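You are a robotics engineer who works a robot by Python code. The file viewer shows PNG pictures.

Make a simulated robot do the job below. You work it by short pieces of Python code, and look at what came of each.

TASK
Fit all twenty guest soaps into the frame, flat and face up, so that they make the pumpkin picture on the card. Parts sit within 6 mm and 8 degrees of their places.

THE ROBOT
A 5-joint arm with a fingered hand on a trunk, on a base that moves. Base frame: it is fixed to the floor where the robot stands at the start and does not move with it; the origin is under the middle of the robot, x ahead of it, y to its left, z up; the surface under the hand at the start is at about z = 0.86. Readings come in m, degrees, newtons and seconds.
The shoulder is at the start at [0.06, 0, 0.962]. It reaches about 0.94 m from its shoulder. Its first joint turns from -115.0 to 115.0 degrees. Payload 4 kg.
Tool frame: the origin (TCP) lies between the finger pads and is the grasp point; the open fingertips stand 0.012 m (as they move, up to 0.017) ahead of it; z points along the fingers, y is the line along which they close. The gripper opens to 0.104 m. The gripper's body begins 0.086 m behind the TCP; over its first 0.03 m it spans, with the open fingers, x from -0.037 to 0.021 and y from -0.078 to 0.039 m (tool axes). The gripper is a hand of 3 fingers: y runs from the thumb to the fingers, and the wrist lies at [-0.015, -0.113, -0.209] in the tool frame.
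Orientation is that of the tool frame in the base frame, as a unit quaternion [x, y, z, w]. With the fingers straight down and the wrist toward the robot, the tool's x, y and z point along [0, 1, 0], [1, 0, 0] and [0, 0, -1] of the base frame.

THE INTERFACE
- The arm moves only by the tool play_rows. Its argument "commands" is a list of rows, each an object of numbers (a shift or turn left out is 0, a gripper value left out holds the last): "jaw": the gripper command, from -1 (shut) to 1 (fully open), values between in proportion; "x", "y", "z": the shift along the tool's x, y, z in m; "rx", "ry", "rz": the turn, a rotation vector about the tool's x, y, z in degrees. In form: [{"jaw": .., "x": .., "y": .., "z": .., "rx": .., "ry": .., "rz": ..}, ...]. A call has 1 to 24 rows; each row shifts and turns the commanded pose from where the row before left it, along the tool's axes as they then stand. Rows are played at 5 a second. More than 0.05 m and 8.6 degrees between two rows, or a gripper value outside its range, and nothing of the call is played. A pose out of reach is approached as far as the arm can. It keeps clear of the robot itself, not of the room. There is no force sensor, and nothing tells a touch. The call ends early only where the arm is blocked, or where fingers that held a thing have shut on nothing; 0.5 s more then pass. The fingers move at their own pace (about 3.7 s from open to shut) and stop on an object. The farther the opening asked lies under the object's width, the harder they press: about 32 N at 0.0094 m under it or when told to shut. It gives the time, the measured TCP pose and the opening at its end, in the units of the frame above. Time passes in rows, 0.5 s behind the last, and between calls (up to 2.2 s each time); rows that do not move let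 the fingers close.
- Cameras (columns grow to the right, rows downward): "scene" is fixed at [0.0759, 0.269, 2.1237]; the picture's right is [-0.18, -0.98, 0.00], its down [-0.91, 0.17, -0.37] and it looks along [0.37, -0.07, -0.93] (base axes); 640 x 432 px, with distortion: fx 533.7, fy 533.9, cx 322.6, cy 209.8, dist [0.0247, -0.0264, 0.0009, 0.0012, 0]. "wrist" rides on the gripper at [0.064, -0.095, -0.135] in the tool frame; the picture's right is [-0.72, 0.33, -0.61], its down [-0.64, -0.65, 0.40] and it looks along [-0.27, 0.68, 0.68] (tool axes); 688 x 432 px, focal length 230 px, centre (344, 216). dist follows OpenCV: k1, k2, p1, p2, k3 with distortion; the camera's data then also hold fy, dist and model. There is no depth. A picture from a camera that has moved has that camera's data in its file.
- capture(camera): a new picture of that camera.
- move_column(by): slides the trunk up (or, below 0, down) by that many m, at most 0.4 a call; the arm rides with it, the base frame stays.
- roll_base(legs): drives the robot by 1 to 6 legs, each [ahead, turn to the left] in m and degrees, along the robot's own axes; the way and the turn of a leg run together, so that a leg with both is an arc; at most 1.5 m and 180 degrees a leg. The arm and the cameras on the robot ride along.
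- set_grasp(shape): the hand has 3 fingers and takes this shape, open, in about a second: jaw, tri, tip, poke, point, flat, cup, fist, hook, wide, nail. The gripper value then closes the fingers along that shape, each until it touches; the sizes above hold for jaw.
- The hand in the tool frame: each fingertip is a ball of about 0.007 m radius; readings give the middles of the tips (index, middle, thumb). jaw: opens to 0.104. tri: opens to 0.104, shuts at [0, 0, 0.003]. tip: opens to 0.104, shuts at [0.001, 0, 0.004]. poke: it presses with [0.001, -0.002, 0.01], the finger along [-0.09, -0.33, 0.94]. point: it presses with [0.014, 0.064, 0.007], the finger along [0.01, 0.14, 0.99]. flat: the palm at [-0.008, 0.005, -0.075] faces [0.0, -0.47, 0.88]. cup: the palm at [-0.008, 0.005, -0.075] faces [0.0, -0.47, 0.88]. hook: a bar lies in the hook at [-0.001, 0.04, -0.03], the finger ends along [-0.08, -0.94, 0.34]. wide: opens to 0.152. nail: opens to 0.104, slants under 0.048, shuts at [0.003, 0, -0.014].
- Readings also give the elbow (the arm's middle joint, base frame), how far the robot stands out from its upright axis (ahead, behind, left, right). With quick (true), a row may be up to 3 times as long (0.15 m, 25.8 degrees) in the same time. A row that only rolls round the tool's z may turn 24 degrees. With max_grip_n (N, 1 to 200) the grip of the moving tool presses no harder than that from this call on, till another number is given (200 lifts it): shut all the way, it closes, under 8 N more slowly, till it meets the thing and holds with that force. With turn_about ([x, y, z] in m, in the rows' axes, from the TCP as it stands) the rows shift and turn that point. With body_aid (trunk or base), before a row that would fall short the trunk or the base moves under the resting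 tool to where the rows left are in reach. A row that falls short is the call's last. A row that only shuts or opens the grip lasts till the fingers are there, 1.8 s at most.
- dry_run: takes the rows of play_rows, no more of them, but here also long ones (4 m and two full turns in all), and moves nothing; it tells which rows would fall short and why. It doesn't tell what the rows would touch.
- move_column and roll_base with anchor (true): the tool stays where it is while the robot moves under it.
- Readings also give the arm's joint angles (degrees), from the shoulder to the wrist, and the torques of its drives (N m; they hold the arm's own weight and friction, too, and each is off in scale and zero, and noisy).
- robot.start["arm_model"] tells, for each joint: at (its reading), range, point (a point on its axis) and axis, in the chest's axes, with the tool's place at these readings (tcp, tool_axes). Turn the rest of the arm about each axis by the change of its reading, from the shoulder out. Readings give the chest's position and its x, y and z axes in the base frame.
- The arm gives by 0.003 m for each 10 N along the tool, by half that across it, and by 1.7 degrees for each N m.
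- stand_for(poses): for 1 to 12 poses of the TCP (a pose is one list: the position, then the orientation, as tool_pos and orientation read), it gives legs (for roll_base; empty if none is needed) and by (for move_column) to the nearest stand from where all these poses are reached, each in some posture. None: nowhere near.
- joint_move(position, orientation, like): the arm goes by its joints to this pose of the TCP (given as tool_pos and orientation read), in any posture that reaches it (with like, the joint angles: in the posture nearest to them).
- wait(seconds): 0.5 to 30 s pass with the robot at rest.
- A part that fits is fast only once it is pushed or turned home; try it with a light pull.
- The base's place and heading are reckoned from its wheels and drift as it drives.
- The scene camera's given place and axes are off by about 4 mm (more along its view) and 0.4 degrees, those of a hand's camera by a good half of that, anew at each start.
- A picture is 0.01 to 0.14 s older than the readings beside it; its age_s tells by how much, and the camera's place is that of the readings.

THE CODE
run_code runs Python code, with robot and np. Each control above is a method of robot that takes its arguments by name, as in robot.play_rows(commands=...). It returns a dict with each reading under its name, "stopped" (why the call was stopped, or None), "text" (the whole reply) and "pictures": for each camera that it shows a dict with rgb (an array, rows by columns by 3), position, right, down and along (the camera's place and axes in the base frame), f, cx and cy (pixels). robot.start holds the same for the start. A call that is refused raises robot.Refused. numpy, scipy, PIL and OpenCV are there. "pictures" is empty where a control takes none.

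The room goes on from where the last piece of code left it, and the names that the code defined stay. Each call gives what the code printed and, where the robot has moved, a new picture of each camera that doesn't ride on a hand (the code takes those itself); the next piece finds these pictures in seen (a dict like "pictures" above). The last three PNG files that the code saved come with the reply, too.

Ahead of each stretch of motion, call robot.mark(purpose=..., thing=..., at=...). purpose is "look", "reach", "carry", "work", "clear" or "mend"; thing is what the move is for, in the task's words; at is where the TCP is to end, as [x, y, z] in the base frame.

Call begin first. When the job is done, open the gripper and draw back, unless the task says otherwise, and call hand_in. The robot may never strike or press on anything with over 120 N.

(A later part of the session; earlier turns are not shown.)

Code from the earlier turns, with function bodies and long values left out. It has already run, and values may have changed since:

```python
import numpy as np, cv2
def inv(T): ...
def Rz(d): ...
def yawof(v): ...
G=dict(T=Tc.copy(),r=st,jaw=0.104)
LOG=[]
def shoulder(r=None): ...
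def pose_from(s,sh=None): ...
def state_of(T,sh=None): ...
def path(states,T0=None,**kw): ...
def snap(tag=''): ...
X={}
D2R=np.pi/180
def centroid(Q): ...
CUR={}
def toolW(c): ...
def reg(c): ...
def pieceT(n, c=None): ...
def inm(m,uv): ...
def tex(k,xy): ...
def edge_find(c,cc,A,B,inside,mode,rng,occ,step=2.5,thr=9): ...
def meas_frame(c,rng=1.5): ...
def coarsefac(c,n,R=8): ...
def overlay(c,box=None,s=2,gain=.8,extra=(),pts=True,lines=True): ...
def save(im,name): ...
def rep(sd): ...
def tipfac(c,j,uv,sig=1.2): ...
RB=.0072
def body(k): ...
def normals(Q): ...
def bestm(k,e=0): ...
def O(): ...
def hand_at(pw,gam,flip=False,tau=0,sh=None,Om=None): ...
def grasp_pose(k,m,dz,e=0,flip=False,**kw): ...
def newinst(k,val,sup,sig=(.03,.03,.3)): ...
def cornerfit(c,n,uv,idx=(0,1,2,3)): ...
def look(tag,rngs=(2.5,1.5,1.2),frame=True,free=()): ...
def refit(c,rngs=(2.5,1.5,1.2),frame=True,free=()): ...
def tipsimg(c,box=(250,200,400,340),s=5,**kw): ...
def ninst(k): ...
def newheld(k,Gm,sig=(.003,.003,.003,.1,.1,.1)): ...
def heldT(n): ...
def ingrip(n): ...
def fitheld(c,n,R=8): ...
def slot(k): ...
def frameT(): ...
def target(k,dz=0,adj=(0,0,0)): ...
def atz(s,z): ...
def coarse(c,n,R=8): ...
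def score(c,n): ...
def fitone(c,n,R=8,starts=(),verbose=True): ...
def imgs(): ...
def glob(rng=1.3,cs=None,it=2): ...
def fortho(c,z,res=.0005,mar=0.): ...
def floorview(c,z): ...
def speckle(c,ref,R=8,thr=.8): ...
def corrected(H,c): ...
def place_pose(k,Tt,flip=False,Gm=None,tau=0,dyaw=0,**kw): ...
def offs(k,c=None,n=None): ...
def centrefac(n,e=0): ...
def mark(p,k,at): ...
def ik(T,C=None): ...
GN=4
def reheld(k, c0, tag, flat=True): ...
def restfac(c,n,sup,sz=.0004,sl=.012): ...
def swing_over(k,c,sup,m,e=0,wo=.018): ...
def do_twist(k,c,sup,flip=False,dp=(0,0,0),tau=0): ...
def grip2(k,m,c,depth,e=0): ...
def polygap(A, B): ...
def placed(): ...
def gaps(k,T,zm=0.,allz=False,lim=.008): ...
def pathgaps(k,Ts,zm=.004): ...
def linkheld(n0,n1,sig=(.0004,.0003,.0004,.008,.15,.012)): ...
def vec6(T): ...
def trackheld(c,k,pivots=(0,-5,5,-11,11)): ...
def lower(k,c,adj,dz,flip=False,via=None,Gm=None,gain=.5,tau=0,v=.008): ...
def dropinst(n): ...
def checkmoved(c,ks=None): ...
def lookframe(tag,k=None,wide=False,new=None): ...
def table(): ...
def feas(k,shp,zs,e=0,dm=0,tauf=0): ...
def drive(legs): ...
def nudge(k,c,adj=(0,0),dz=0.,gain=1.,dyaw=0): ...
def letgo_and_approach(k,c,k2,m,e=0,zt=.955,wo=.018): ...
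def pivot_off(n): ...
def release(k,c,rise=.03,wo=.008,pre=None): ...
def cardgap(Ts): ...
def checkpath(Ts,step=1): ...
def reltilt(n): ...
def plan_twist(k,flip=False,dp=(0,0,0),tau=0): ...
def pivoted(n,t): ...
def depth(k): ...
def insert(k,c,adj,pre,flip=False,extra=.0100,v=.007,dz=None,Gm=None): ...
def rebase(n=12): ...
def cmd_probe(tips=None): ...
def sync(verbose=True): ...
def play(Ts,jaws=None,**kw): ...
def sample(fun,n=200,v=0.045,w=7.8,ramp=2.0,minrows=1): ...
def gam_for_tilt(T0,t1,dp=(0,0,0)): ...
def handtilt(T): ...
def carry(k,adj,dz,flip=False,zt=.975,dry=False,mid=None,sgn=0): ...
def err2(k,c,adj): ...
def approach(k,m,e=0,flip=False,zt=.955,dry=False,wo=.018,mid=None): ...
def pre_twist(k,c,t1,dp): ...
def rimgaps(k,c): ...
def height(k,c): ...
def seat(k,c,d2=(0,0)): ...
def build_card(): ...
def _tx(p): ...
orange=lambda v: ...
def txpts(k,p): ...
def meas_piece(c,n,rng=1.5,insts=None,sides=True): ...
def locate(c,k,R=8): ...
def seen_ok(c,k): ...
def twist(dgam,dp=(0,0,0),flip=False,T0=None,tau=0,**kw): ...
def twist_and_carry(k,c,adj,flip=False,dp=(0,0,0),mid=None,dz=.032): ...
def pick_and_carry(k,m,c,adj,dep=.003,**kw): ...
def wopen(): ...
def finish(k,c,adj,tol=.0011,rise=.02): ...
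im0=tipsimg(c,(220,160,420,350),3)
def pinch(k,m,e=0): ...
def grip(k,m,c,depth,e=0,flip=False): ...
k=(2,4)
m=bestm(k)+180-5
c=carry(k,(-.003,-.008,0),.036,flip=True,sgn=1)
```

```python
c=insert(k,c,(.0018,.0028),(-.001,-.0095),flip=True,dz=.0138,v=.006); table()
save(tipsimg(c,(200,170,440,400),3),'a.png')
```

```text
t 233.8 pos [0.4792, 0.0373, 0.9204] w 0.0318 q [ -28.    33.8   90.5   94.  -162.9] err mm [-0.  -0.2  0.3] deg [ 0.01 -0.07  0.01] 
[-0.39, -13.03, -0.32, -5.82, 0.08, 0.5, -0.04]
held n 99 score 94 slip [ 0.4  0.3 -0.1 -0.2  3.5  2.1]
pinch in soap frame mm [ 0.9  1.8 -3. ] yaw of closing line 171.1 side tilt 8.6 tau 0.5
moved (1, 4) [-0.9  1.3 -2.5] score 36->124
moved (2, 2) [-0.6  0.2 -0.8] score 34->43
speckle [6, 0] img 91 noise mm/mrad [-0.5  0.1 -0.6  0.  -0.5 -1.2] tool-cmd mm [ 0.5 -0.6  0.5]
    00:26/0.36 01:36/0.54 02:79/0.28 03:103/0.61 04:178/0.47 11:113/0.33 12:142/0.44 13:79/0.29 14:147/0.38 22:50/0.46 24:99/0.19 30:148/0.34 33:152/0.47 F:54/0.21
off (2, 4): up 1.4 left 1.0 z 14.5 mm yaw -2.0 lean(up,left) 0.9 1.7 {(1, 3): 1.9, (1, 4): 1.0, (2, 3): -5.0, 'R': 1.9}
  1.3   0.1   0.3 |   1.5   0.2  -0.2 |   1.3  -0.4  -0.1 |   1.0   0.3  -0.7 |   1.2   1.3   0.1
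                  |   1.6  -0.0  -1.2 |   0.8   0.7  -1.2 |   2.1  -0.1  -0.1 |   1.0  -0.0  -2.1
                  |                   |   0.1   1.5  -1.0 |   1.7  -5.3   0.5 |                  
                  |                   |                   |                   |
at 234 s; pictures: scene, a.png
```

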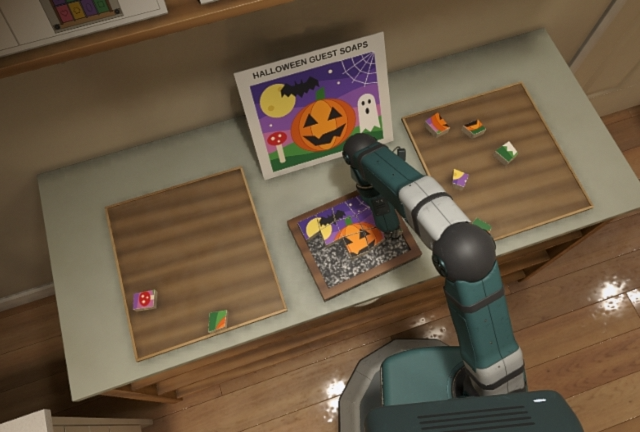

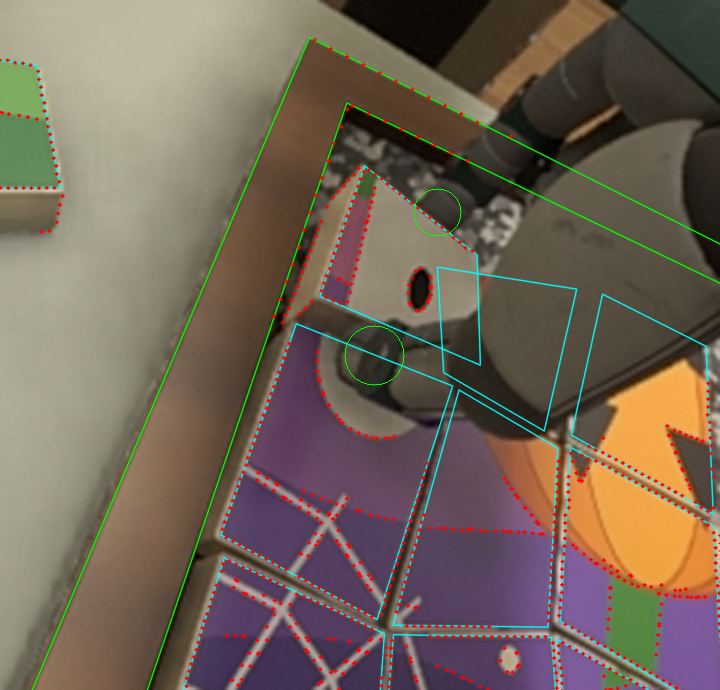

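```python
def guess(kk,adj): T=target(kk,0,adj); newinst(kk,[*T[:2,3],yawof(T[:3,0])*D2R],'zfl',(.002,.002,.05))
guess((2,3),(.001,.0005,0))
c=release(k,c,rise=.02,wo=wopen(),pre=(0,-.001,-.0015))
save(tipsimg(c,(200,170,440,400),3),'a.png')
```

```text
t 236.1 pos [0.48, 0.0364, 0.9396] w 0.0405 q [ -27.9   32.4   89.5   96.3 -163. ] err mm [ 0.7 -0.1  1. ] deg [ 0.02 -0.22 -0.12] 
sync [ 0.4 -0.1 -0.1] [-0.01  0.    0.01]
('p', (2, 4), 5) n 70 med 0.38 score 60 moved [-0.6  0.7  0.6]
moved (2, 3) [-1.2 -0.7 -1.3] score 0->14
speckle [7, 0] img 92 noise mm/mrad [-0.4 -0.7  0.5  0.7 -1.4 -1.3] tool-cmd mm [0.5 0.1 0.4]
    00:26/0.35 01:40/0.35 02:77/0.35 03:109/0.62 04:192/0.49 11:105/0.34 12:132/0.46 13:76/0.26 14:150/0.61 22:45/0.53 23:17/0.43 24:70/0.39 30:142/0.39 33:149/0.46 F:53/0.18
  1.4   0.1   0.3 |   1.5   0.2  -0.2 |   1.3  -0.4  -0.1 |   1.0   0.3  -0.6 |   1.2   1.3   0.1
                  |   1.6  -0.0  -1.2 |   0.8   0.7  -1.2 |   2.0  -0.0  -0.2 |   1.1  -0.0  -1.8
                  |                   |   0.1   1.6  -1.3 |  -0.4   0.2  -1.3 |   1.0   0.9  -1.4
                  |                   |                   |                   |
at 236 s; pictures: scene, a.png
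```

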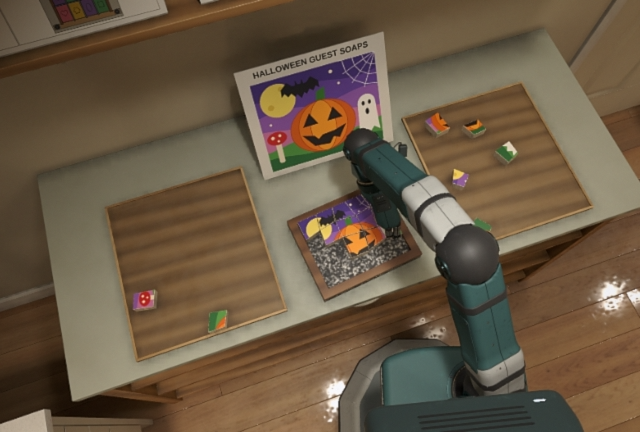

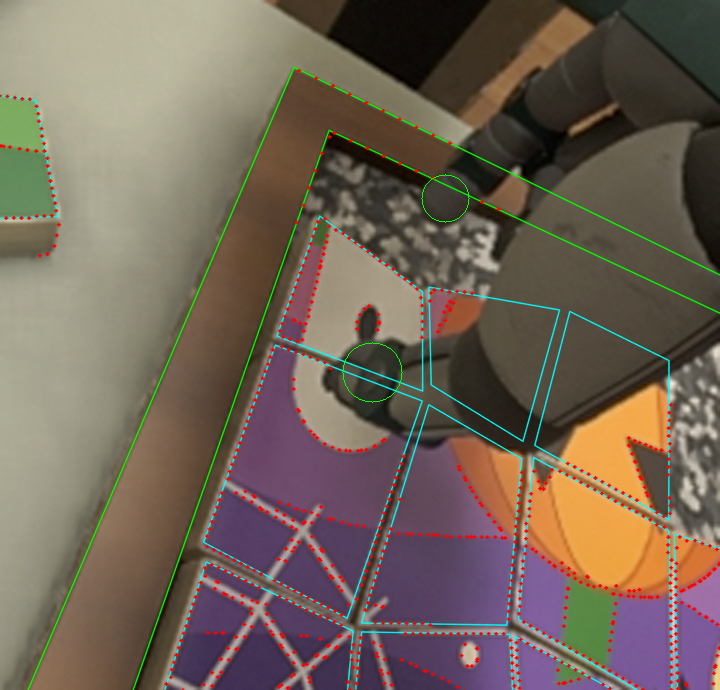

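```python
k=(1,0); print(bestm(k),bestm(k,1),X[CUR[k]]*[1,1,57.3])
m=bestm(k,1)+6; c=approach(k,m,1); save(tipsimg(c,(160,120,440,360),3),'a.png'); assert seen_ok(c,k)
c=grip2(k,m,c,.005,1); c=pre_twist(k,c,42,(0,0,0)); im1=tipsimg(c,(240,170,420,370),3)
def best_regrip(k,c,ms,tmin=-43):
    T=pieceT(CUR[k],c)
    for m in ms:
        try:
            H,t=hand_at(T[:3,3]+[0,0,-.003],yawof(T[:3,0])+m); q=ik(H); print(m,round(t,1),q[0].round(0))
            if t>tmin and q[0][2]<145: return m
        except ValueError: pass
m=best_regrip(k,c,(4,3,2,1,0,-1,-2)); assert m is not None
c=swing_over(k,c,'ztray',m)
save(np.hstack([im1,tipsimg(c,(200,170,440,370),3)]),'a.png')
```

```text
4.604063330632325 -91.94223128362621 [ 0.58529417 -0.18131007 57.47941031]
tilt 10.1 w 0.0381 rows 24 card 0.159 [  4.9  14.3 121.7   5.9  16.5]
t 241.2 pos [0.5863, -0.1733, 0.9194] w 0.0547 q [  4.7  14.5 121.4   6.3  16.7] err mm [0.5 0.6 0.2] deg [0.33 0.02 0.12] 
img 93 noise mm/mrad [ 0.2 -0.4  0.3 -2.6  0.4  1. ] tool-cmd mm [0.4 0.2 0.1]
    10:99/0.55 21:137/0.36 30:83/0.22 32:100/0.30
score 79 of 99
t 243.8 pos [0.5869, -0.1757, 0.8913] w 0.0355 q [  4.9  17.7 122.4   1.9  16.5] err mm [ 1.1 -1.6  1.1] deg [ 0.15 -0.08 -0.04] 
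w 0.0381 [[0.0007, 0.0239, 0.0037], [-0.0089, -0.004, -0.0522], [0.0003, -0.0257, 0.0024]]
img 94 noise mm/mrad [-0.  -0.8 -0.3 -2.   0.1  2.1] tool-cmd mm [ 0.5 -0.9  1.5]
    21:143/0.37 30:81/0.20 32:102/0.36
('g', (1, 0), 1) n 88 med 0.36 score 76 moved [-0.2 -1.1  0.2  0.5 -0.1 -0.4]
pinch in soap frame mm [-1.2  1.9 -3.7] yaw of closing line -85.7 side tilt 10.0 tau -0.4
swivel -30.1
t 245.9 pos [0.5843, -0.1755, 0.8911] w 0.0352 q [  6.4  18.6 136.3 -28.4  56. ] err mm [ 0.5 -0.8  2. ] deg [ 0.02 -0.21 -0.11] 
img 95 noise mm/mrad [-0.7 -0.5 -0.1 -3.2  0.6  0.2] tool-cmd mm [-0.3 -0.6  1. ]
    21:139/0.38 32:104/0.39 33:52/0.23 34:49/0.36
('g', (1, 0), 2) n 76 med 0.20 score 67 moved [ 0.8 -1.4 -1.  -0.4  0.1  2.6]
pinch in soap frame mm [-1.8  3.3 -2.7] yaw of closing line -88.3 side tilt 42.1 tau -0.0
soap at [ 0.5863 -0.1839  0.8902] up dir 29.7 lean 0.3
pinch in soap frame mm [-1.6  2.9 -3.3] yaw of closing line -88.3 side tilt 42.1 tau -0.3
4 -46.0 [ -1.  18. 134. -28. -60.]
3 -44.2 [ -0.  18. 134. -26. -58.]
2 -42.5 [ -0.  17. 133. -24. -57.]
tilt -42.5 w 0.0347 [ -0.3  13.3 132.6 -19.7 -56.7]
20
t 251.1 pos [0.5868, -0.1739, 0.9156] w 0.0528 q [ -0.3  13.4 132.4 -19.7 -56.7] err mm [ 0.6 -0.8 -0.8] deg [ 0.12 -0.02  0.03] 
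img 96 noise mm/mrad [ 0.2 -0.2  0.   4.7 -0.5 -0.1] tool-cmd mm [ 0.4 -0.  -0.8]
    10:125/0.40 21:38/0.50 30:301/0.40 32:29/0.52 33:124/0.34 34:80/0.40
score 107 of 125
at 251 s; pictures: scene, a.png
```

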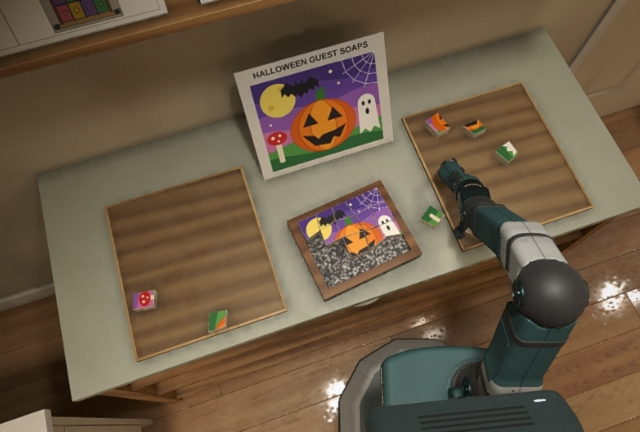

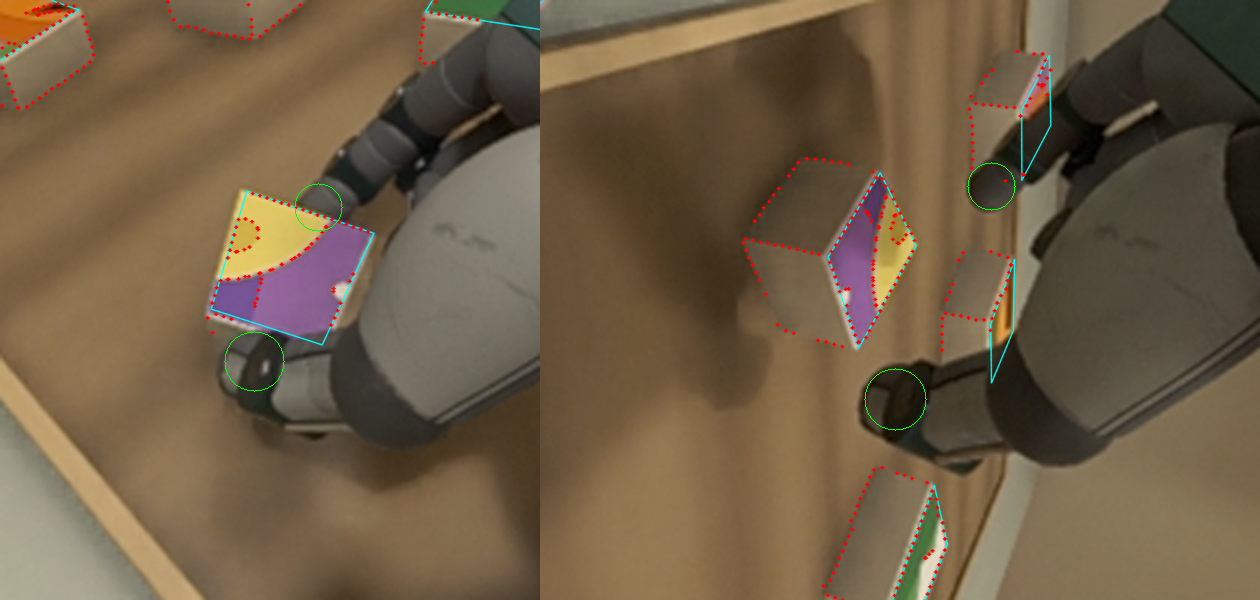

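```python
sd=glob(cs=LOG[-5:]); print(centroid(body(k))*1e3)
c=pick_and_carry(k,m,c,(-.003,.003),dep=.004,dp=(0,0,-.001)); sd=glob(cs=LOG[-4:]); print(offs(k,c),gaps(k,pieceT(CUR[k],c),allz=True)); print(pivot_off(CUR[k])); table()
```

```text
[-0.73132814  0.86758681]
t 253.6 pos [0.5865, -0.172, 0.8902] w 0.0327 q [ -0.5  17.4 133.5 -25.7 -57.7] err mm [ 1.1 -0.1 -0.2] deg [0.07 0.4  0.36] 
w 0.0346 [[0.0011, 0.022, 0.0043], [-0.0093, -0.004, -0.0509], [-0.0004, -0.0249, 0.0031]]
img 97 noise mm/mrad [ 0.3  0.2  0.1  4.4 -0.6 -3.3] tool-cmd mm [ 1.   0.4 -0.6]
    21:16/0.36 30:279/0.37 32:8/0.87 34:79/0.35
('g', (1, 0), 4) n 88 med 0.26 score 79 moved [ 0.4 -1.5 -0.6 -0.1 -0.1  0.3]
pinch in soap frame mm [-0.4  2.  -3.9] yaw of closing line 1.4 side tilt -43.5 tau 0.3
place tilt 10.9 to 19.4 swivel -72.8 [-40.9  10.4 128.8   2.5  17.8] (0, True)
t 257.2 pos [0.5851, -0.1772, 0.8894] w 0.0327 q [  5.7  17.2 126.1  -4.5  30.2] err mm [-0.8 -1.4 -0.8] deg [-0.02 -0.13 -0.26] 
[0.41, -9.17, -0.24, -5.24, 0.05, -0.36, -0.08]
img 98 noise mm/mrad [ 0.9 -0.4 -0.5 -1.   0.2  1. ] tool-cmd mm [-0.2 -0.7  0.8]
    21:146/0.36 30:28/0.05 32:112/0.36
('g', (1, 0), 5) n 78 med 0.36 score 67 moved [-0.9  0.6  1.2  1.3 -0.6 -0.8]
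pinch in soap frame mm [ 0.4  1.3 -5.2] yaw of closing line 2.2 side tilt 18.1 tau 1.0
soap at [ 0.5826 -0.1841  0.8923] up dir -42.3 lean 1.7
pinch in soap frame mm [-0.   1.3 -4.6] yaw of closing line 2.4 side tilt 18.7 tau 0.8
tilt 11.6 lean 0.8
0 14 8.4 {} card 0.154
t 260.3 pos [0.474, 0.217, 0.9367] w 0.0327 q [-42.6   7.5 127.3   6.7  18.8] err mm [-0.2 -0.7  0.1] deg [ 0.06 -0.01  0.15] 
held n 77 score 64 slip [-0.5 -0.2 -0.2  0.2  6.4 -0.5]
pinch in soap frame mm [ 0.2  1.9 -4.6] yaw of closing line 1.9 side tilt 12.2 tau 0.8
moved (2, 3) [ 1.5  0.4 -0.9] score 24->69
speckle [17, 0] img 99 noise mm/mrad [-0.2  0.  -0.5 -1.7 -1.4 -0.9] tool-cmd mm [ 0.1 -1.5  0.8]
    00:26/0.33 02:22/0.37 03:112/0.46 04:138/0.35 10:76/0.46 12:84/0.49 13:107/0.43 14:164/0.35 20:14/0.35 22:140/0.29 23:77/0.24 24:36/0.23 F:97/0.42
off (1, 0): up -3.7 left 1.1 z 33.1 mm yaw 0.3 lean(up,left) -0.9 0.9 {(0, 0): 6.1, (0, 1): 6.7, (1, 1): 1.8, 'L': 0.6}
[-0.14, -8.06, -0.38, -6.21, 0.07, -0.48, 0.0]
off (1, 0): up -4.0 left 1.1 z 33.5 mm yaw 0.5 lean(up,left) -0.5 0.8 {(0, 0): 6.4, (0, 1): 7.0, (1, 1): 1.8, 'L': 0.5}
(np.float64(0.000904290166895289), np.float64(0.007117687295628702))
  1.4   0.2   0.3 |   1.5   0.2  -0.2 |   1.3  -0.4  -0.1 |   1.0   0.3  -0.6 |   1.2   1.3   0.1
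                  |   1.6   0.0  -1.3 |   0.8   0.8  -1.2 |   2.1   0.0  -0.3 |   1.1  -0.0  -1.4
                  |                   |   0.4   1.6  -0.4 |   1.3   0.1  -2.1 |   1.0   0.9  -1.3
                  |                   |                   |                   |
at 260 s; pictures: scene, a.png
```

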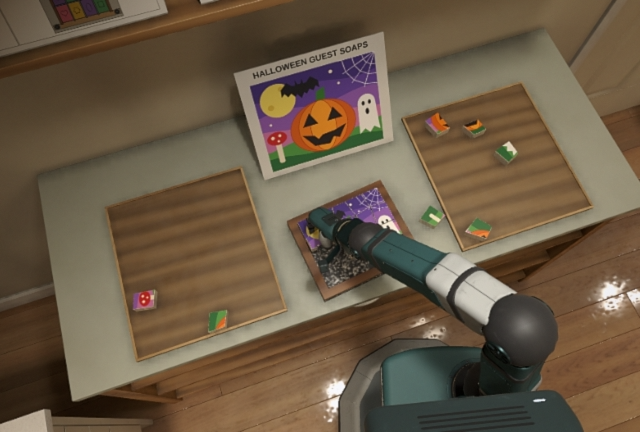

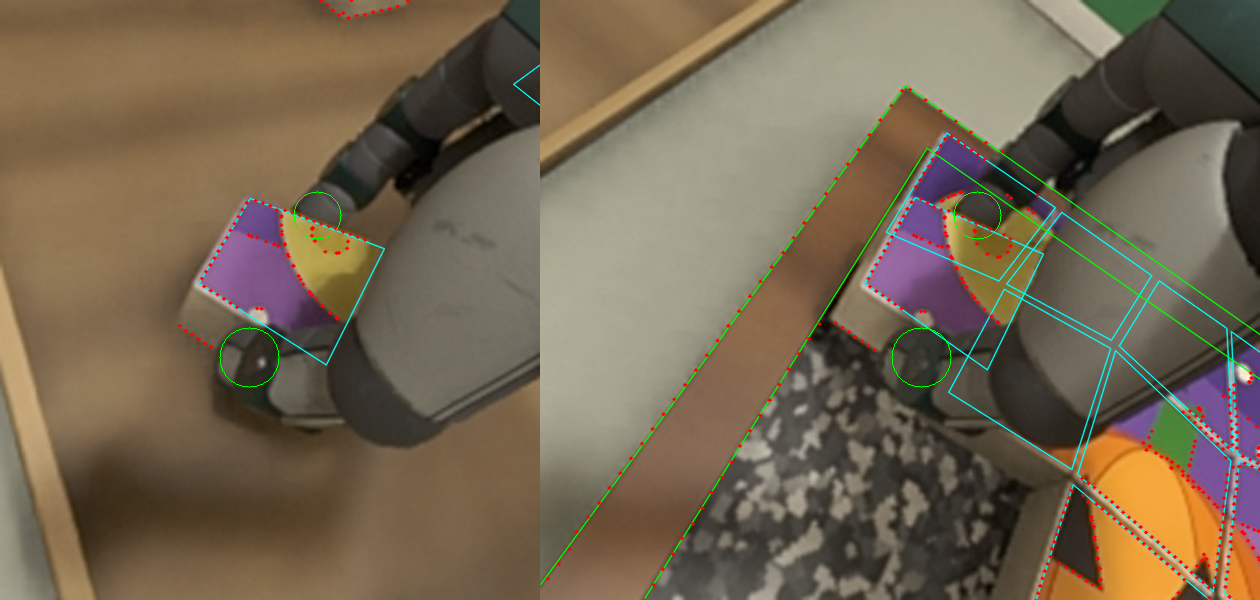

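```python
adj=(.0015,-.0005); c=insert(k,c,adj,(-.003,.004),extra=.0096); im0=tipsimg(c,(220,160,420,350),3)
def finish_rim(k,c,adj,need=1.2):
    e=err2(k,c,adj)
    if min(rimgaps(k,c).values())>=need and np.abs(e).max()<.0022:
        dz=depth(k)+.0098-height(k,c)
        return release(k,c,rise=.02,wo=wopen(),pre=(0,0,max(dz,-.002)) if dz<-.001 else None)
    print('NOT released',e*1e3); return c
c=finish_rim(k,c,adj)
save(np.hstack([im0,tipsimg(c,(220,160,420,350),3)]),'a.png')
```

```text
t 261.8 pos [0.4795, 0.218, 0.9183] w 0.0327 q [-42.3  10.5 127.5   3.6  19. ] err mm [-0.3  1.7 -0.5] deg [ 0.06 -0.06 -0.1 ] 
[1.02, -8.11, -0.31, -5.72, 0.05, -0.24, -0.11]
held n 79 score 68 slip [ 0.1 -0.1 -0.1  0.   0.2 -0. ]
pinch in soap frame mm [ 0.5  1.8 -5.1] yaw of closing line 1.7 side tilt 12.2 tau 0.4
speckle [16, 0] img 100 noise mm/mrad [-0.5 -0.6 -0.2 -1.8 -0.5  0.6] tool-cmd mm [-0.7  0.5 -0.5]
    00:35/0.52 02:32/0.29 03:74/0.34 04:24/0.68 10:79/0.36 12:98/0.44 13:112/0.36 14:168/0.33 22:138/0.24 23:60/0.24 F:85/0.58
off (1, 0): up 1.1 left 0.1 z 13.8 mm yaw 0.1 lean(up,left) -0.6 0.5 {(0, 0): 1.5, (0, 1): 2.2, (1, 1): 1.1, 'L': 1.6}
t 263.9 pos [0.4789, 0.2167, 0.9377] w 0.0435 q [-42.2   8.1 126.4   7.   18.9] err mm [-1.1  0.5 -0.7] deg [-0.02 -0.14 -0.11] 
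('p', (1, 0), 8) n 62 med 0.56 score 50 moved [-1.8 -1.4  0.1]
moved (0, 0) [ 0.1 -0.5 -0.7] score 43->52
moved (1, 1) [-0.8  1.2  1.9] score 0->10
speckle [16, 0] img 101 noise mm/mrad [-0.6  0.4 -0.4 -2.7 -0.4  0.1] tool-cmd mm [ 0.2 -0.6 -0. ]
    00:61/0.41 02:26/0.34 03:120/0.51 04:168/0.38 10:62/0.50 11:11/0.15 12:89/0.37 13:107/0.35 14:163/0.36 22:140/0.22 23:62/0.27 F:95/0.41
  1.4  -0.4  -0.5 |   1.5   0.2  -0.2 |   1.3  -0.4  -0.2 |   1.0   0.3  -0.6 |   1.2   1.3   0.1
 -1.0  -1.0   0.3 |   1.1   1.3   0.7 |   0.8   0.8  -1.3 |   2.0   0.1  -0.3 |   1.1  -0.0  -1.4
                  |                   |   0.5   1.6  -0.3 |   1.3   0.1  -1.9 |   1.0   0.9  -1.3
                  |                   |                   |                   |
at 264 s; pictures: scene, a.png
```

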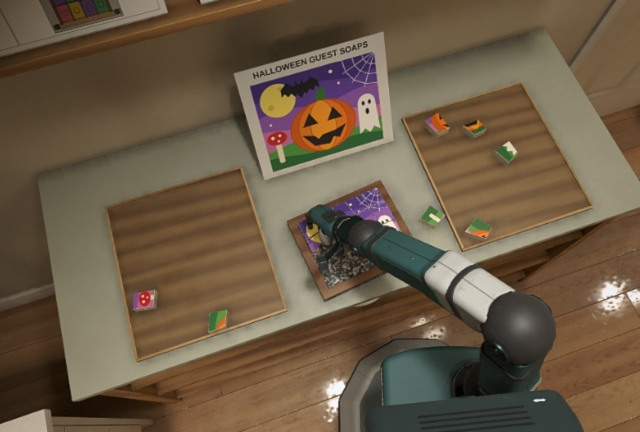

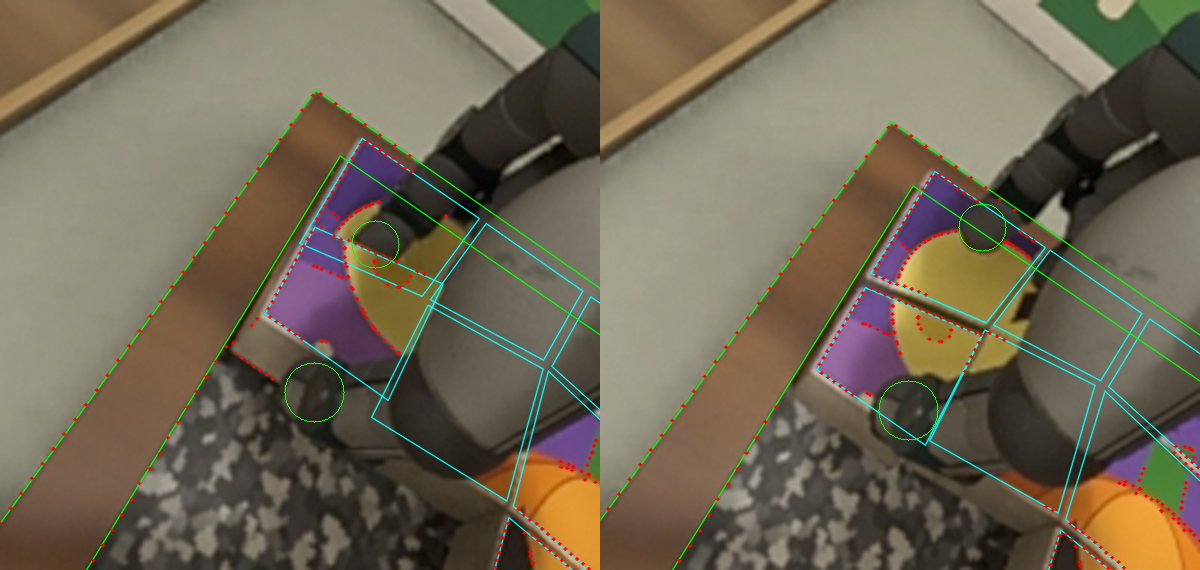

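```python
def post(k,c):
    sd=glob(cs=LOG[-4:]); print(offs(k,c),gaps(k,pieceT(CUR[k],c),allz=True)); print('pivot off %.1f'%((pivot_off(CUR[k])[0])*1e3),'centroid',(centroid(body(k))*1e3).round(1)); table()
k=(2,1); m=bestm(k); c=approach(k,m,mid=(.58,-.05)); save(tipsimg(c,(160,120,440,360),3),'a.png'); assert seen_ok(c,k)
c=pick_and_carry(k,m,c,(-.005,.005),dp=(-.004,0,-.0005),mid=(.58,-.05)); post(k,c)
```

```text
tilt -24.9 w 0.0517 rows 14 card 0.057 [ -3.   35.5  89.2  11.8 -37.6]
t 267.0 pos [0.7522, -0.1588, 0.9214] w 0.0689 q [ -2.9  35.4  88.8  12.2 -37.5] err mm [ 1.2 -1.9  2.3] deg [0.08 0.11 0.17] 
img 102 noise mm/mrad [ 0.6 -0.5 -0.3  0.4  0.3 -0.1] tool-cmd mm [ 0.3 -1.   2.3]
    21:177/0.20 32:163/0.37
score 167 of 177
t 269.5 pos [0.7508, -0.1578, 0.8925] w 0.0477 q [ -3.   37.9  89.9   8.7 -37.5] err mm [-0.2 -1.5  0.4] deg [0.2  0.03 0.2 ] 
w 0.0517 [[0.0001, 0.0299, 0.0034], [-0.0087, -0.0046, -0.0511], [0.0001, -0.0333, 0.0028]]
img 103 noise mm/mrad [ 0.4  0.3 -0.2 -0.6  0.4 -0.4] tool-cmd mm [ 0.3 -1.   1. ]
    32:167/0.35
('g', (2, 1), 1) n 149 med 0.22 score 141 moved [-0.5  0.8  0.4 -0.3  0.2 -0.2]
pinch in soap frame mm [-0.3 -0.6 -2.6] yaw of closing line -1.4 side tilt -24.4 tau -0.2
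place tilt 10.5 to 19.0 swivel -56.2 [-37.6   2.3 138.5   1.   17.1] (0, True)
t 272.5 pos [0.747, -0.1575, 0.8911] w 0.0475 q [ 0.6 37.4 91.5 10.3 29.7] err mm [ 0.5  1.6 -0.2] deg [ 0.15 -0.11 -0.07] 
[0.46, -13.52, -0.4, -6.36, 0.06, -0.19, -0.1]
img 104 noise mm/mrad [-0.5  0.7 -0.3 -0.4  1.6  0.1] tool-cmd mm [ 0.5 -0.7  0.6]
    32:19/0.42 34:47/0.20
('g', (2, 1), 2) n 96 med 0.18 score 93 moved [-0.4 -0.8  1.3  0.3 -0.1  2. ]
pinch in soap frame mm [ 0.1  0.2 -3.9] yaw of closing line -3.3 side tilt 18.7 tau -0.1
soap at [ 0.745  -0.1681  0.8919] up dir -31.1 lean 0.4
pinch in soap frame mm [-0.1  0.2 -3.6] yaw of closing line -3.3 side tilt 18.9 tau 0.0
tilt 13.6 lean 0.1
0 15 8.4 {} card 0.066
t 275.8 pos [0.4406, 0.1658, 0.9378] w 0.0475 q [-39.2  -1.  138.1   4.   22.1] err mm [ 0.9 -1.3  0.2] deg [0.15 0.17 0.29] 
held n 107 score 101 slip [-0.  -0.2  0.3  0.5  4.7  0.5]
pinch in soap frame mm [ 0.1  0.1 -3.3] yaw of closing line -2.9 side tilt 14.2 tau -0.6
speckle [4, 23] img 105 noise mm/mrad [ 1.1  0.   1.  -0.2  0.3 -0.1] tool-cmd mm [ 0.6 -1.  -0.7]
    00:79/0.34 01:61/0.38 10:71/0.53 11:17/0.48 14:60/0.19 21:107/0.22 22:10/0.88 23:64/0.32 24:73/0.27 30:103/0.27 F:126/0.22
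off (2, 1): up -5.0 left 3.9 z 31.3 mm yaw -0.7 lean(up,left) 0.7 0.4 {(1, 0): 5.4, (1, 1): 7.0, (2, 2): 3.7}
[-0.46, -6.1, -0.36, -6.37, 0.06, -0.47, 0.01]
off (2, 1): up -5.0 left 4.0 z 31.3 mm yaw -0.6 lean(up,left) 0.8 0.4 {(1, 0): 5.4, (1, 1): 7.1, (2, 2): 3.7}
pivot off -0.3 centroid [-0.4  0.7]
  1.7  -0.4  -0.3 |   1.5   0.2  -0.2 |   1.4  -0.4  -0.1 |   1.1   0.3  -0.6 |   1.2   1.3   0.1
 -1.0  -1.0   0.1 |   1.2   1.4   0.7 |   0.9   0.8  -1.3 |   2.1   0.1  -0.3 |   1.2  -0.0  -1.4
                  |                   |   0.5   1.6  -0.3 |   1.4   0.1  -2.0 |   1.1   1.0  -1.3
                  |                   |                   |                   |
at 276 s; pictures: scene, a.png
```

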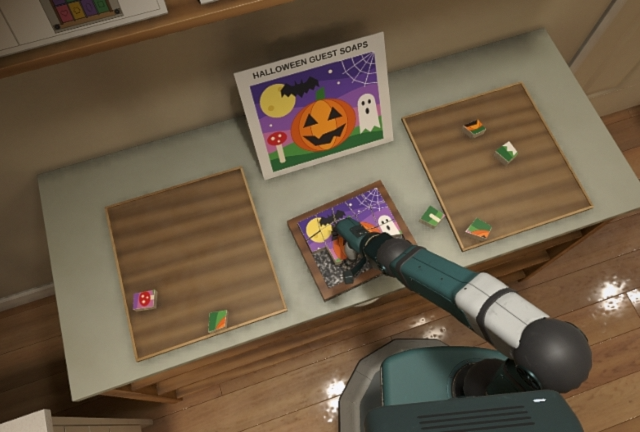

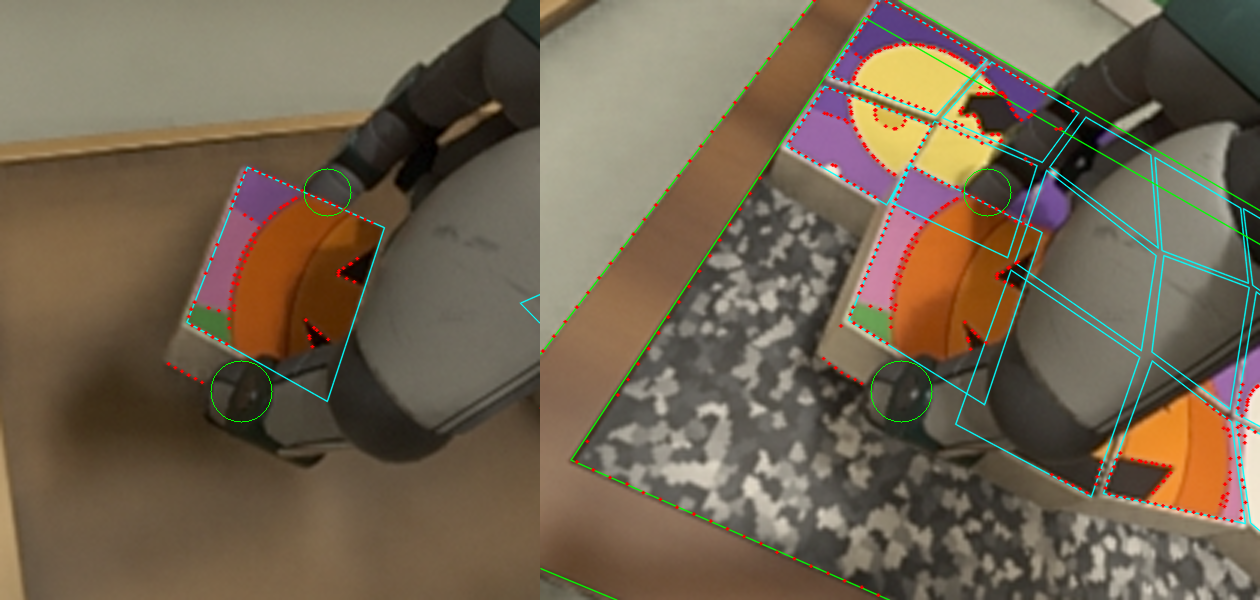

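```python
def insert(k,c,adj,pre,flip=False,extra=.0098,v=.007,dz=None,Gm=None,via=(),over=None):
    dz=depth(k)+extra if dz is None else dz; s0=state_of(G['T'])
    def st(a,z):
        s=state_of(place_pose(k,target(k,z,(*a,0)),flip,Gm=Gm)[0])
        if abs(s[4]-s0[4])>180: s[4]+=360*np.sign(s0[4]-s[4])
        return s
    Ts=path([st(pre,.027),st(pre,dz+.002),st(pre,dz)]+[st(a,dz) for a in via]+[st(over or adj,dz)],v=v,ramp=1.5)
    if over: Ts+=[Ts[-1],pose_from(st(adj,dz))]
    assert checkpath(Ts); r=play(Ts); print(r['joint torques']); return lookframe('low',k)
adj=(.0023,-.0008); c=insert(k,c,adj,(-.005,.005),via=[(-.004,-.001)],over=(.0032,-.002)); im0=tipsimg(c,(220,160,420,350),3)
c=finish(k,c,adj,tol=.0015)
save(np.hstack([im0,tipsimg(c,(220,160,420,350),3)]),'a.png')
```

```text
t 277.9 pos [0.4474, 0.1629, 0.9176] w 0.0475 q [-38.4   2.5 137.7   1.1  20.2] err mm [-1.1 -1.  -1.3] deg [ 0.11 -0.11  0.1 ] 
[-0.25, -6.81, -0.36, -5.93, 0.06, -0.45, -0.04]
held n 98 score 97 slip [ 0.2 -0.2  0.1 -0.3  0.8  0.4]
pinch in soap frame mm [ 0.3 -0.1 -3.2] yaw of closing line -2.5 side tilt 13.3 tau -0.5
moved (1, 3) [ 0.5 -1.  -0.4] score 6->13
moved (2, 2) [ 1.4 -2.  -0.3] score 1->16
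speckle [7, 24] img 106 noise mm/mrad [ 0.3  0.3 -0.   0.8  0.4 -1.3] tool-cmd mm [ 0.8 -0.8 -0.1]
    00:75/0.52 01:55/0.34 10:81/0.41 11:57/0.53 13:16/0.31 14:62/0.35 21:98/0.18 22:18/0.21 23:74/0.54 24:76/0.23 30:76/0.37 F:122/0.22
off (2, 1): up 2.6 left -1.5 z 13.0 mm yaw -0.5 lean(up,left) 0.6 0.7 {(1, 0): 2.5, (1, 1): -0.1, (1, 2): 0.2, (2, 2): 0.9}
t 279.8 pos [0.4497, 0.1641, 0.9393] w 0.058 q [-38.5  -0.1 136.5   5.   20.2] err mm [1.2 0.3 0.3] deg [ 0.1 -0.1  0.1] 
('p', (2, 1), 5) n 97 med 0.19 score 90 moved [ 0.2  0.1 -0.1]
moved (1, 1) [ 1.6 -1.4 -0.5] score 48->68
moved (1, 2) [ 1.4 -0.3 -0.3] score 8->15
speckle [4, 24] img 107 noise mm/mrad [-0.4 -0.   0.5  0.4  0.5  0.3] tool-cmd mm [ 0.8 -0.2 -0.3]
    00:82/0.36 01:60/0.22 10:79/0.42 11:81/0.40 12:17/0.30 13:9/0.30 14:96/0.36 21:97/0.24 22:30/0.17 23:69/0.44 24:74/0.20 30:112/0.25 F:124/0.22
  1.8  -0.4  -0.3 |   1.5   0.2  -0.2 |   1.4  -0.4  -0.1 |   1.1   0.3  -0.6 |   1.2   1.3   0.1
 -0.9  -1.0  -0.1 |   2.3  -0.3  -0.3 |   2.1   0.1  -1.7 |   2.3  -1.1  -0.5 |   1.2  -0.0  -1.3
                  |   2.9  -1.4  -0.6 |   1.3  -0.6  -0.3 |   1.3  -0.0  -1.6 |   1.1   1.0  -1.2
                  |                   |                   |                   |
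at 280 s; pictures: scene, a.png
```

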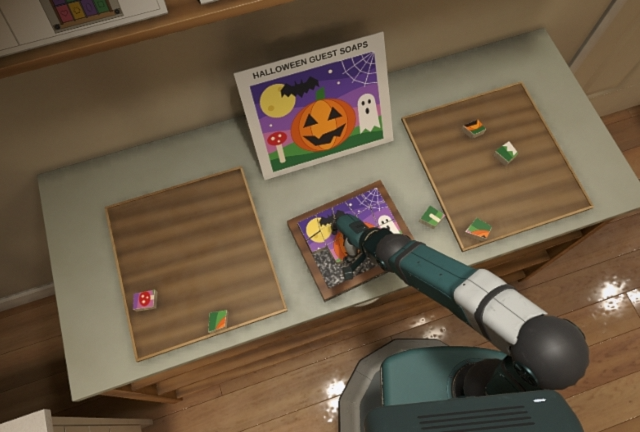

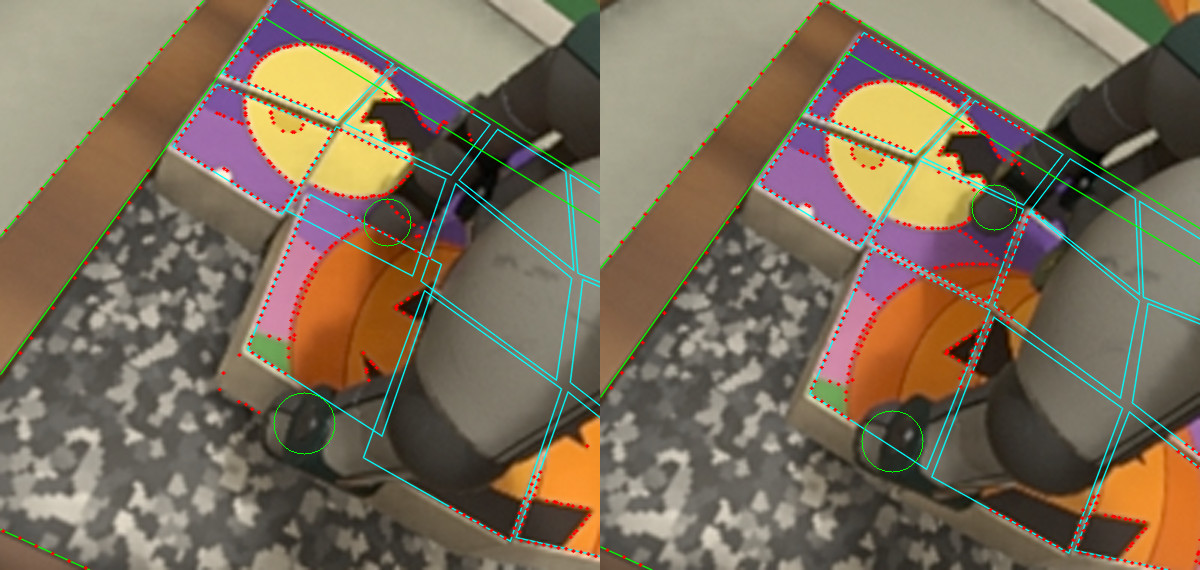

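```python
k=(2,0); m=bestm(k); c=approach(k,m); save(tipsimg(c,(160,120,440,360),3),'a.png'); assert seen_ok(c,k)
c=pick_and_carry(k,m,c,(-.005,.002),dp=(0,-.005,-.0005)); post(k,c)
```

```text
tilt -14.8 w 0.0476 rows 14 card 0.219 [-74.7  56.9  48.8  34.8 -23.7]
t 283.1 pos [0.4125, 0.6383, 0.9185] w 0.0656 q [-74.8  57.4  47.9  35.3 -23.8] err mm [-0.2  2.1 -0.8] deg [ 0.05 -0.06 -0.19] 
img 108 noise mm/mrad [ 0.5 -0.2 -0.4 -0.   0.  -1. ] tool-cmd mm [-0.5  1.1  0. ]
    20:201/0.19
score 192 of 201
t 285.3 pos [0.4137, 0.6363, 0.8926] w 0.0444 q [-74.7  58.5  50.2  31.9 -23.8] err mm [0.5 0.3 0.3] deg [ 0.05 -0.07 -0.13] 
w 0.0476 [[-0.0003, 0.0286, 0.0039], [-0.0083, -0.0041, -0.0502], [0.0, -0.0308, 0.0029]]
img 109 noise mm/mrad [0. 0. 0. 0. 0. 0.] tool-cmd mm [-0.2  0.9  0.5]
    
('g', (2, 0), 1) n 176 med 0.18 score 169 moved [ 0.4 -1.3 -0.2 -0.2  0.2 -0.8]
pinch in soap frame mm [ 0.2  1.6 -2.1] yaw of closing line -3.7 side tilt -14.6 tau -0.2
place tilt 16.7 to 25.2 swivel -51.0 [-42.5   3.6 137.9  -1.7  26.4] (0, True)
t 287.9 pos [0.415, 0.6295, 0.8915] w 0.0434 q [-71.8  52.3  65.8  18.3  37.8] err mm [ 0.1  0.5 -0.1] deg [ 0.12 -0.19  0.13] 
[0.52, -16.31, -0.35, -7.17, 0.07, -0.46, -0.08]
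img 110 noise mm/mrad [0. 0. 0. 0. 0. 0.] tool-cmd mm [ 0.6 -0.1  0.6]
    
('g', (2, 0), 2) n 139 med 0.20 score 131 moved [ 1.   0.8 -0.6 -0.6 -0.9  2.7]
pinch in soap frame mm [-0.7  0.8 -1.5] yaw of closing line -6.5 side tilt 25.5 tau 0.7
soap at [0.4205 0.6241 0.8901] up dir 38.3 lean 0.8
pinch in soap frame mm [-0.4  0.8 -2. ] yaw of closing line -6.5 side tilt 25.3 tau 0.4
more swivel 2.1
tilt 20.4 lean 0.4
2 14 8.4 {} card 0.230
t 291.3 pos [0.4303, 0.2041, 0.9373] w 0.0433 q [-43.6   0.3 138.5  -0.3  31.8] err mm [ 0.4 -0.5 -1.6] deg [-0.05 -0.05  0.13] 
held n 135 score 125 slip [-0.3 -0.4  0.2 -0.3  6.3  1. ]
pinch in soap frame mm [-0.   1.  -1.8] yaw of closing line -5.5 side tilt 19.1 tau 0.2
speckle [0, 25] img 111 noise mm/mrad [-0.8  0.1  0.1  1.   1.3  0. ] tool-cmd mm [ 0.3 -0.7 -1.1]
    00:65/0.34 10:30/0.38 13:9/0.22 20:135/0.22 22:83/0.39 23:86/0.36 31:26/0.36 F:95/0.26
off (2, 0): up -5.4 left 1.6 z 30.5 mm yaw -1.1 lean(up,left) -0.4 -1.4 {(1, 0): 5.7, (2, 1): 5.0, 'L': -0.4}
[0.7, -6.29, -0.28, -6.25, 0.05, -0.42, -0.08]
off (2, 0): up -5.7 left 1.6 z 30.8 mm yaw -1.2 lean(up,left) -0.2 -1.5 {(1, 0): 6.0, (2, 1): 5.0, 'L': -0.4}
pivot off 0.8 centroid [-0.3  0.4]
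  1.8  -0.4  -0.2 |   1.5   0.2  -0.2 |   1.4  -0.4  -0.1 |   1.1   0.3  -0.6 |   1.2   1.3   0.1
 -0.9  -0.9  -0.1 |   2.3  -0.3  -0.3 |   2.1   0.1  -1.6 |   2.4  -1.3  -1.2 |   1.2  -0.1  -1.3
                  |   2.9  -1.4  -0.6 |   1.3  -0.5  -0.5 |   1.3  -0.2  -1.5 |   1.1   1.0  -1.3
                  |                   |                   |                   |
at 291 s; pictures: scene, a.png
```

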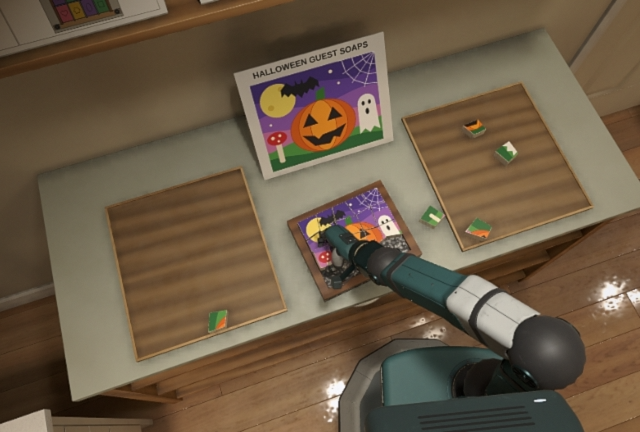

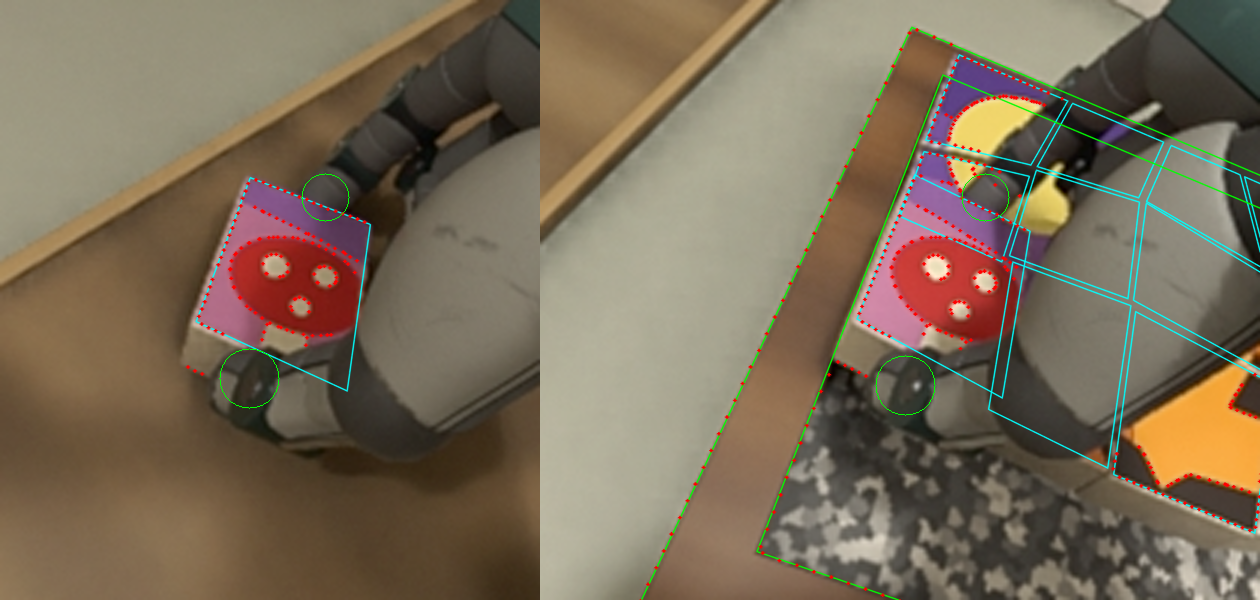

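```python
adj=(.0023,-.0007); c=insert(k,c,adj,(-.005,0),dz=.0127,over=(.003,-.0007)); im0=tipsimg(c,(220,160,420,350),3)
c=finish_rim(k,c,adj)
save(np.hstack([im0,tipsimg(c,(220,160,420,350),3)]),'a.png')
```

```text
t 293.1 pos [0.4388, 0.2044, 0.9197] w 0.0433 q [-43.1   4.1 137.4  -2.2  29.6] err mm [ 0.5 -0.   0.1] deg [ 0.18 -0.08  0.35] 
[0.03, -7.13, -0.37, -6.12, 0.08, -0.41, -0.05]
held n 133 score 126 slip [-0.  -0.  -0.  -0.  -0.2  0.1]
pinch in soap frame mm [ 0.2  1.  -2.1] yaw of closing line -5.3 side tilt 19.3 tau 0.1
moved (1, 0) [ 1.6  0.3 -0.5] score 10->35
speckle [0, 19] img 112 noise mm/mrad [-0.4 -0.2  0.2 -0.7  1.2 -1. ] tool-cmd mm [ 0.7 -0.9 -0. ]
    00:66/0.46 10:39/0.15 20:134/0.19 21:14/0.34 22:96/0.30 23:83/0.21 F:101/0.23
off (2, 0): up 2.9 left -1.9 z 12.7 mm yaw -0.3 lean(up,left) 0.2 0.3 {(1, 0): -0.5, (1, 1): 1.0, (2, 1): 1.2, 'L': 3.5}
t 295.1 pos [0.4383, 0.2038, 0.9409] w 0.0519 q [-43.2   1.1 136.5   1.7  29.7] err mm [-0.2 -0.7  1.3] deg [0.21 0.08 0.18] 
('p', (2, 0), 5) n 102 med 0.36 score 89 moved [-0.6 -0.  -0.7]
moved (1, 1) [0.8 1.6 2.9] score 0->8
('p', (1, 2), 10) not seen
moved (1, 3) [-0.3  1.3  1. ] score 24->35
speckle [0, 20] img 113 noise mm/mrad [-0.2 -0.7  0.5  0.5 -0.3 -1.3] tool-cmd mm [-0.4 -0.4  0.8]
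    00:62/0.37 10:64/0.33 11:13/1.10 12:8/0.26 13:42/0.52 20:103/0.33 21:22/0.20 22:94/0.31 23:95/0.31 24:49/0.34 30:9/0.25 31:9/0.07 F:101/0.20
  1.8  -0.3  -0.2 |   1.5   0.2  -0.2 |   1.4  -0.4  -0.1 |   1.1   0.3  -0.6 |   1.2   1.3   0.1
  1.1  -1.1  -0.5 |   3.5   1.2   2.6 |   2.1   0.1  -1.7 |   2.4   0.1  -0.1 |   1.2  -0.1  -1.3
  2.2  -1.7  -0.9 |   2.9  -1.4  -0.6 |   1.3  -0.5  -0.4 |   1.3  -0.2  -1.5 |   1.1   1.0  -1.3
                  |                   |                   |                   |
at 295 s; pictures: scene, a.png
```

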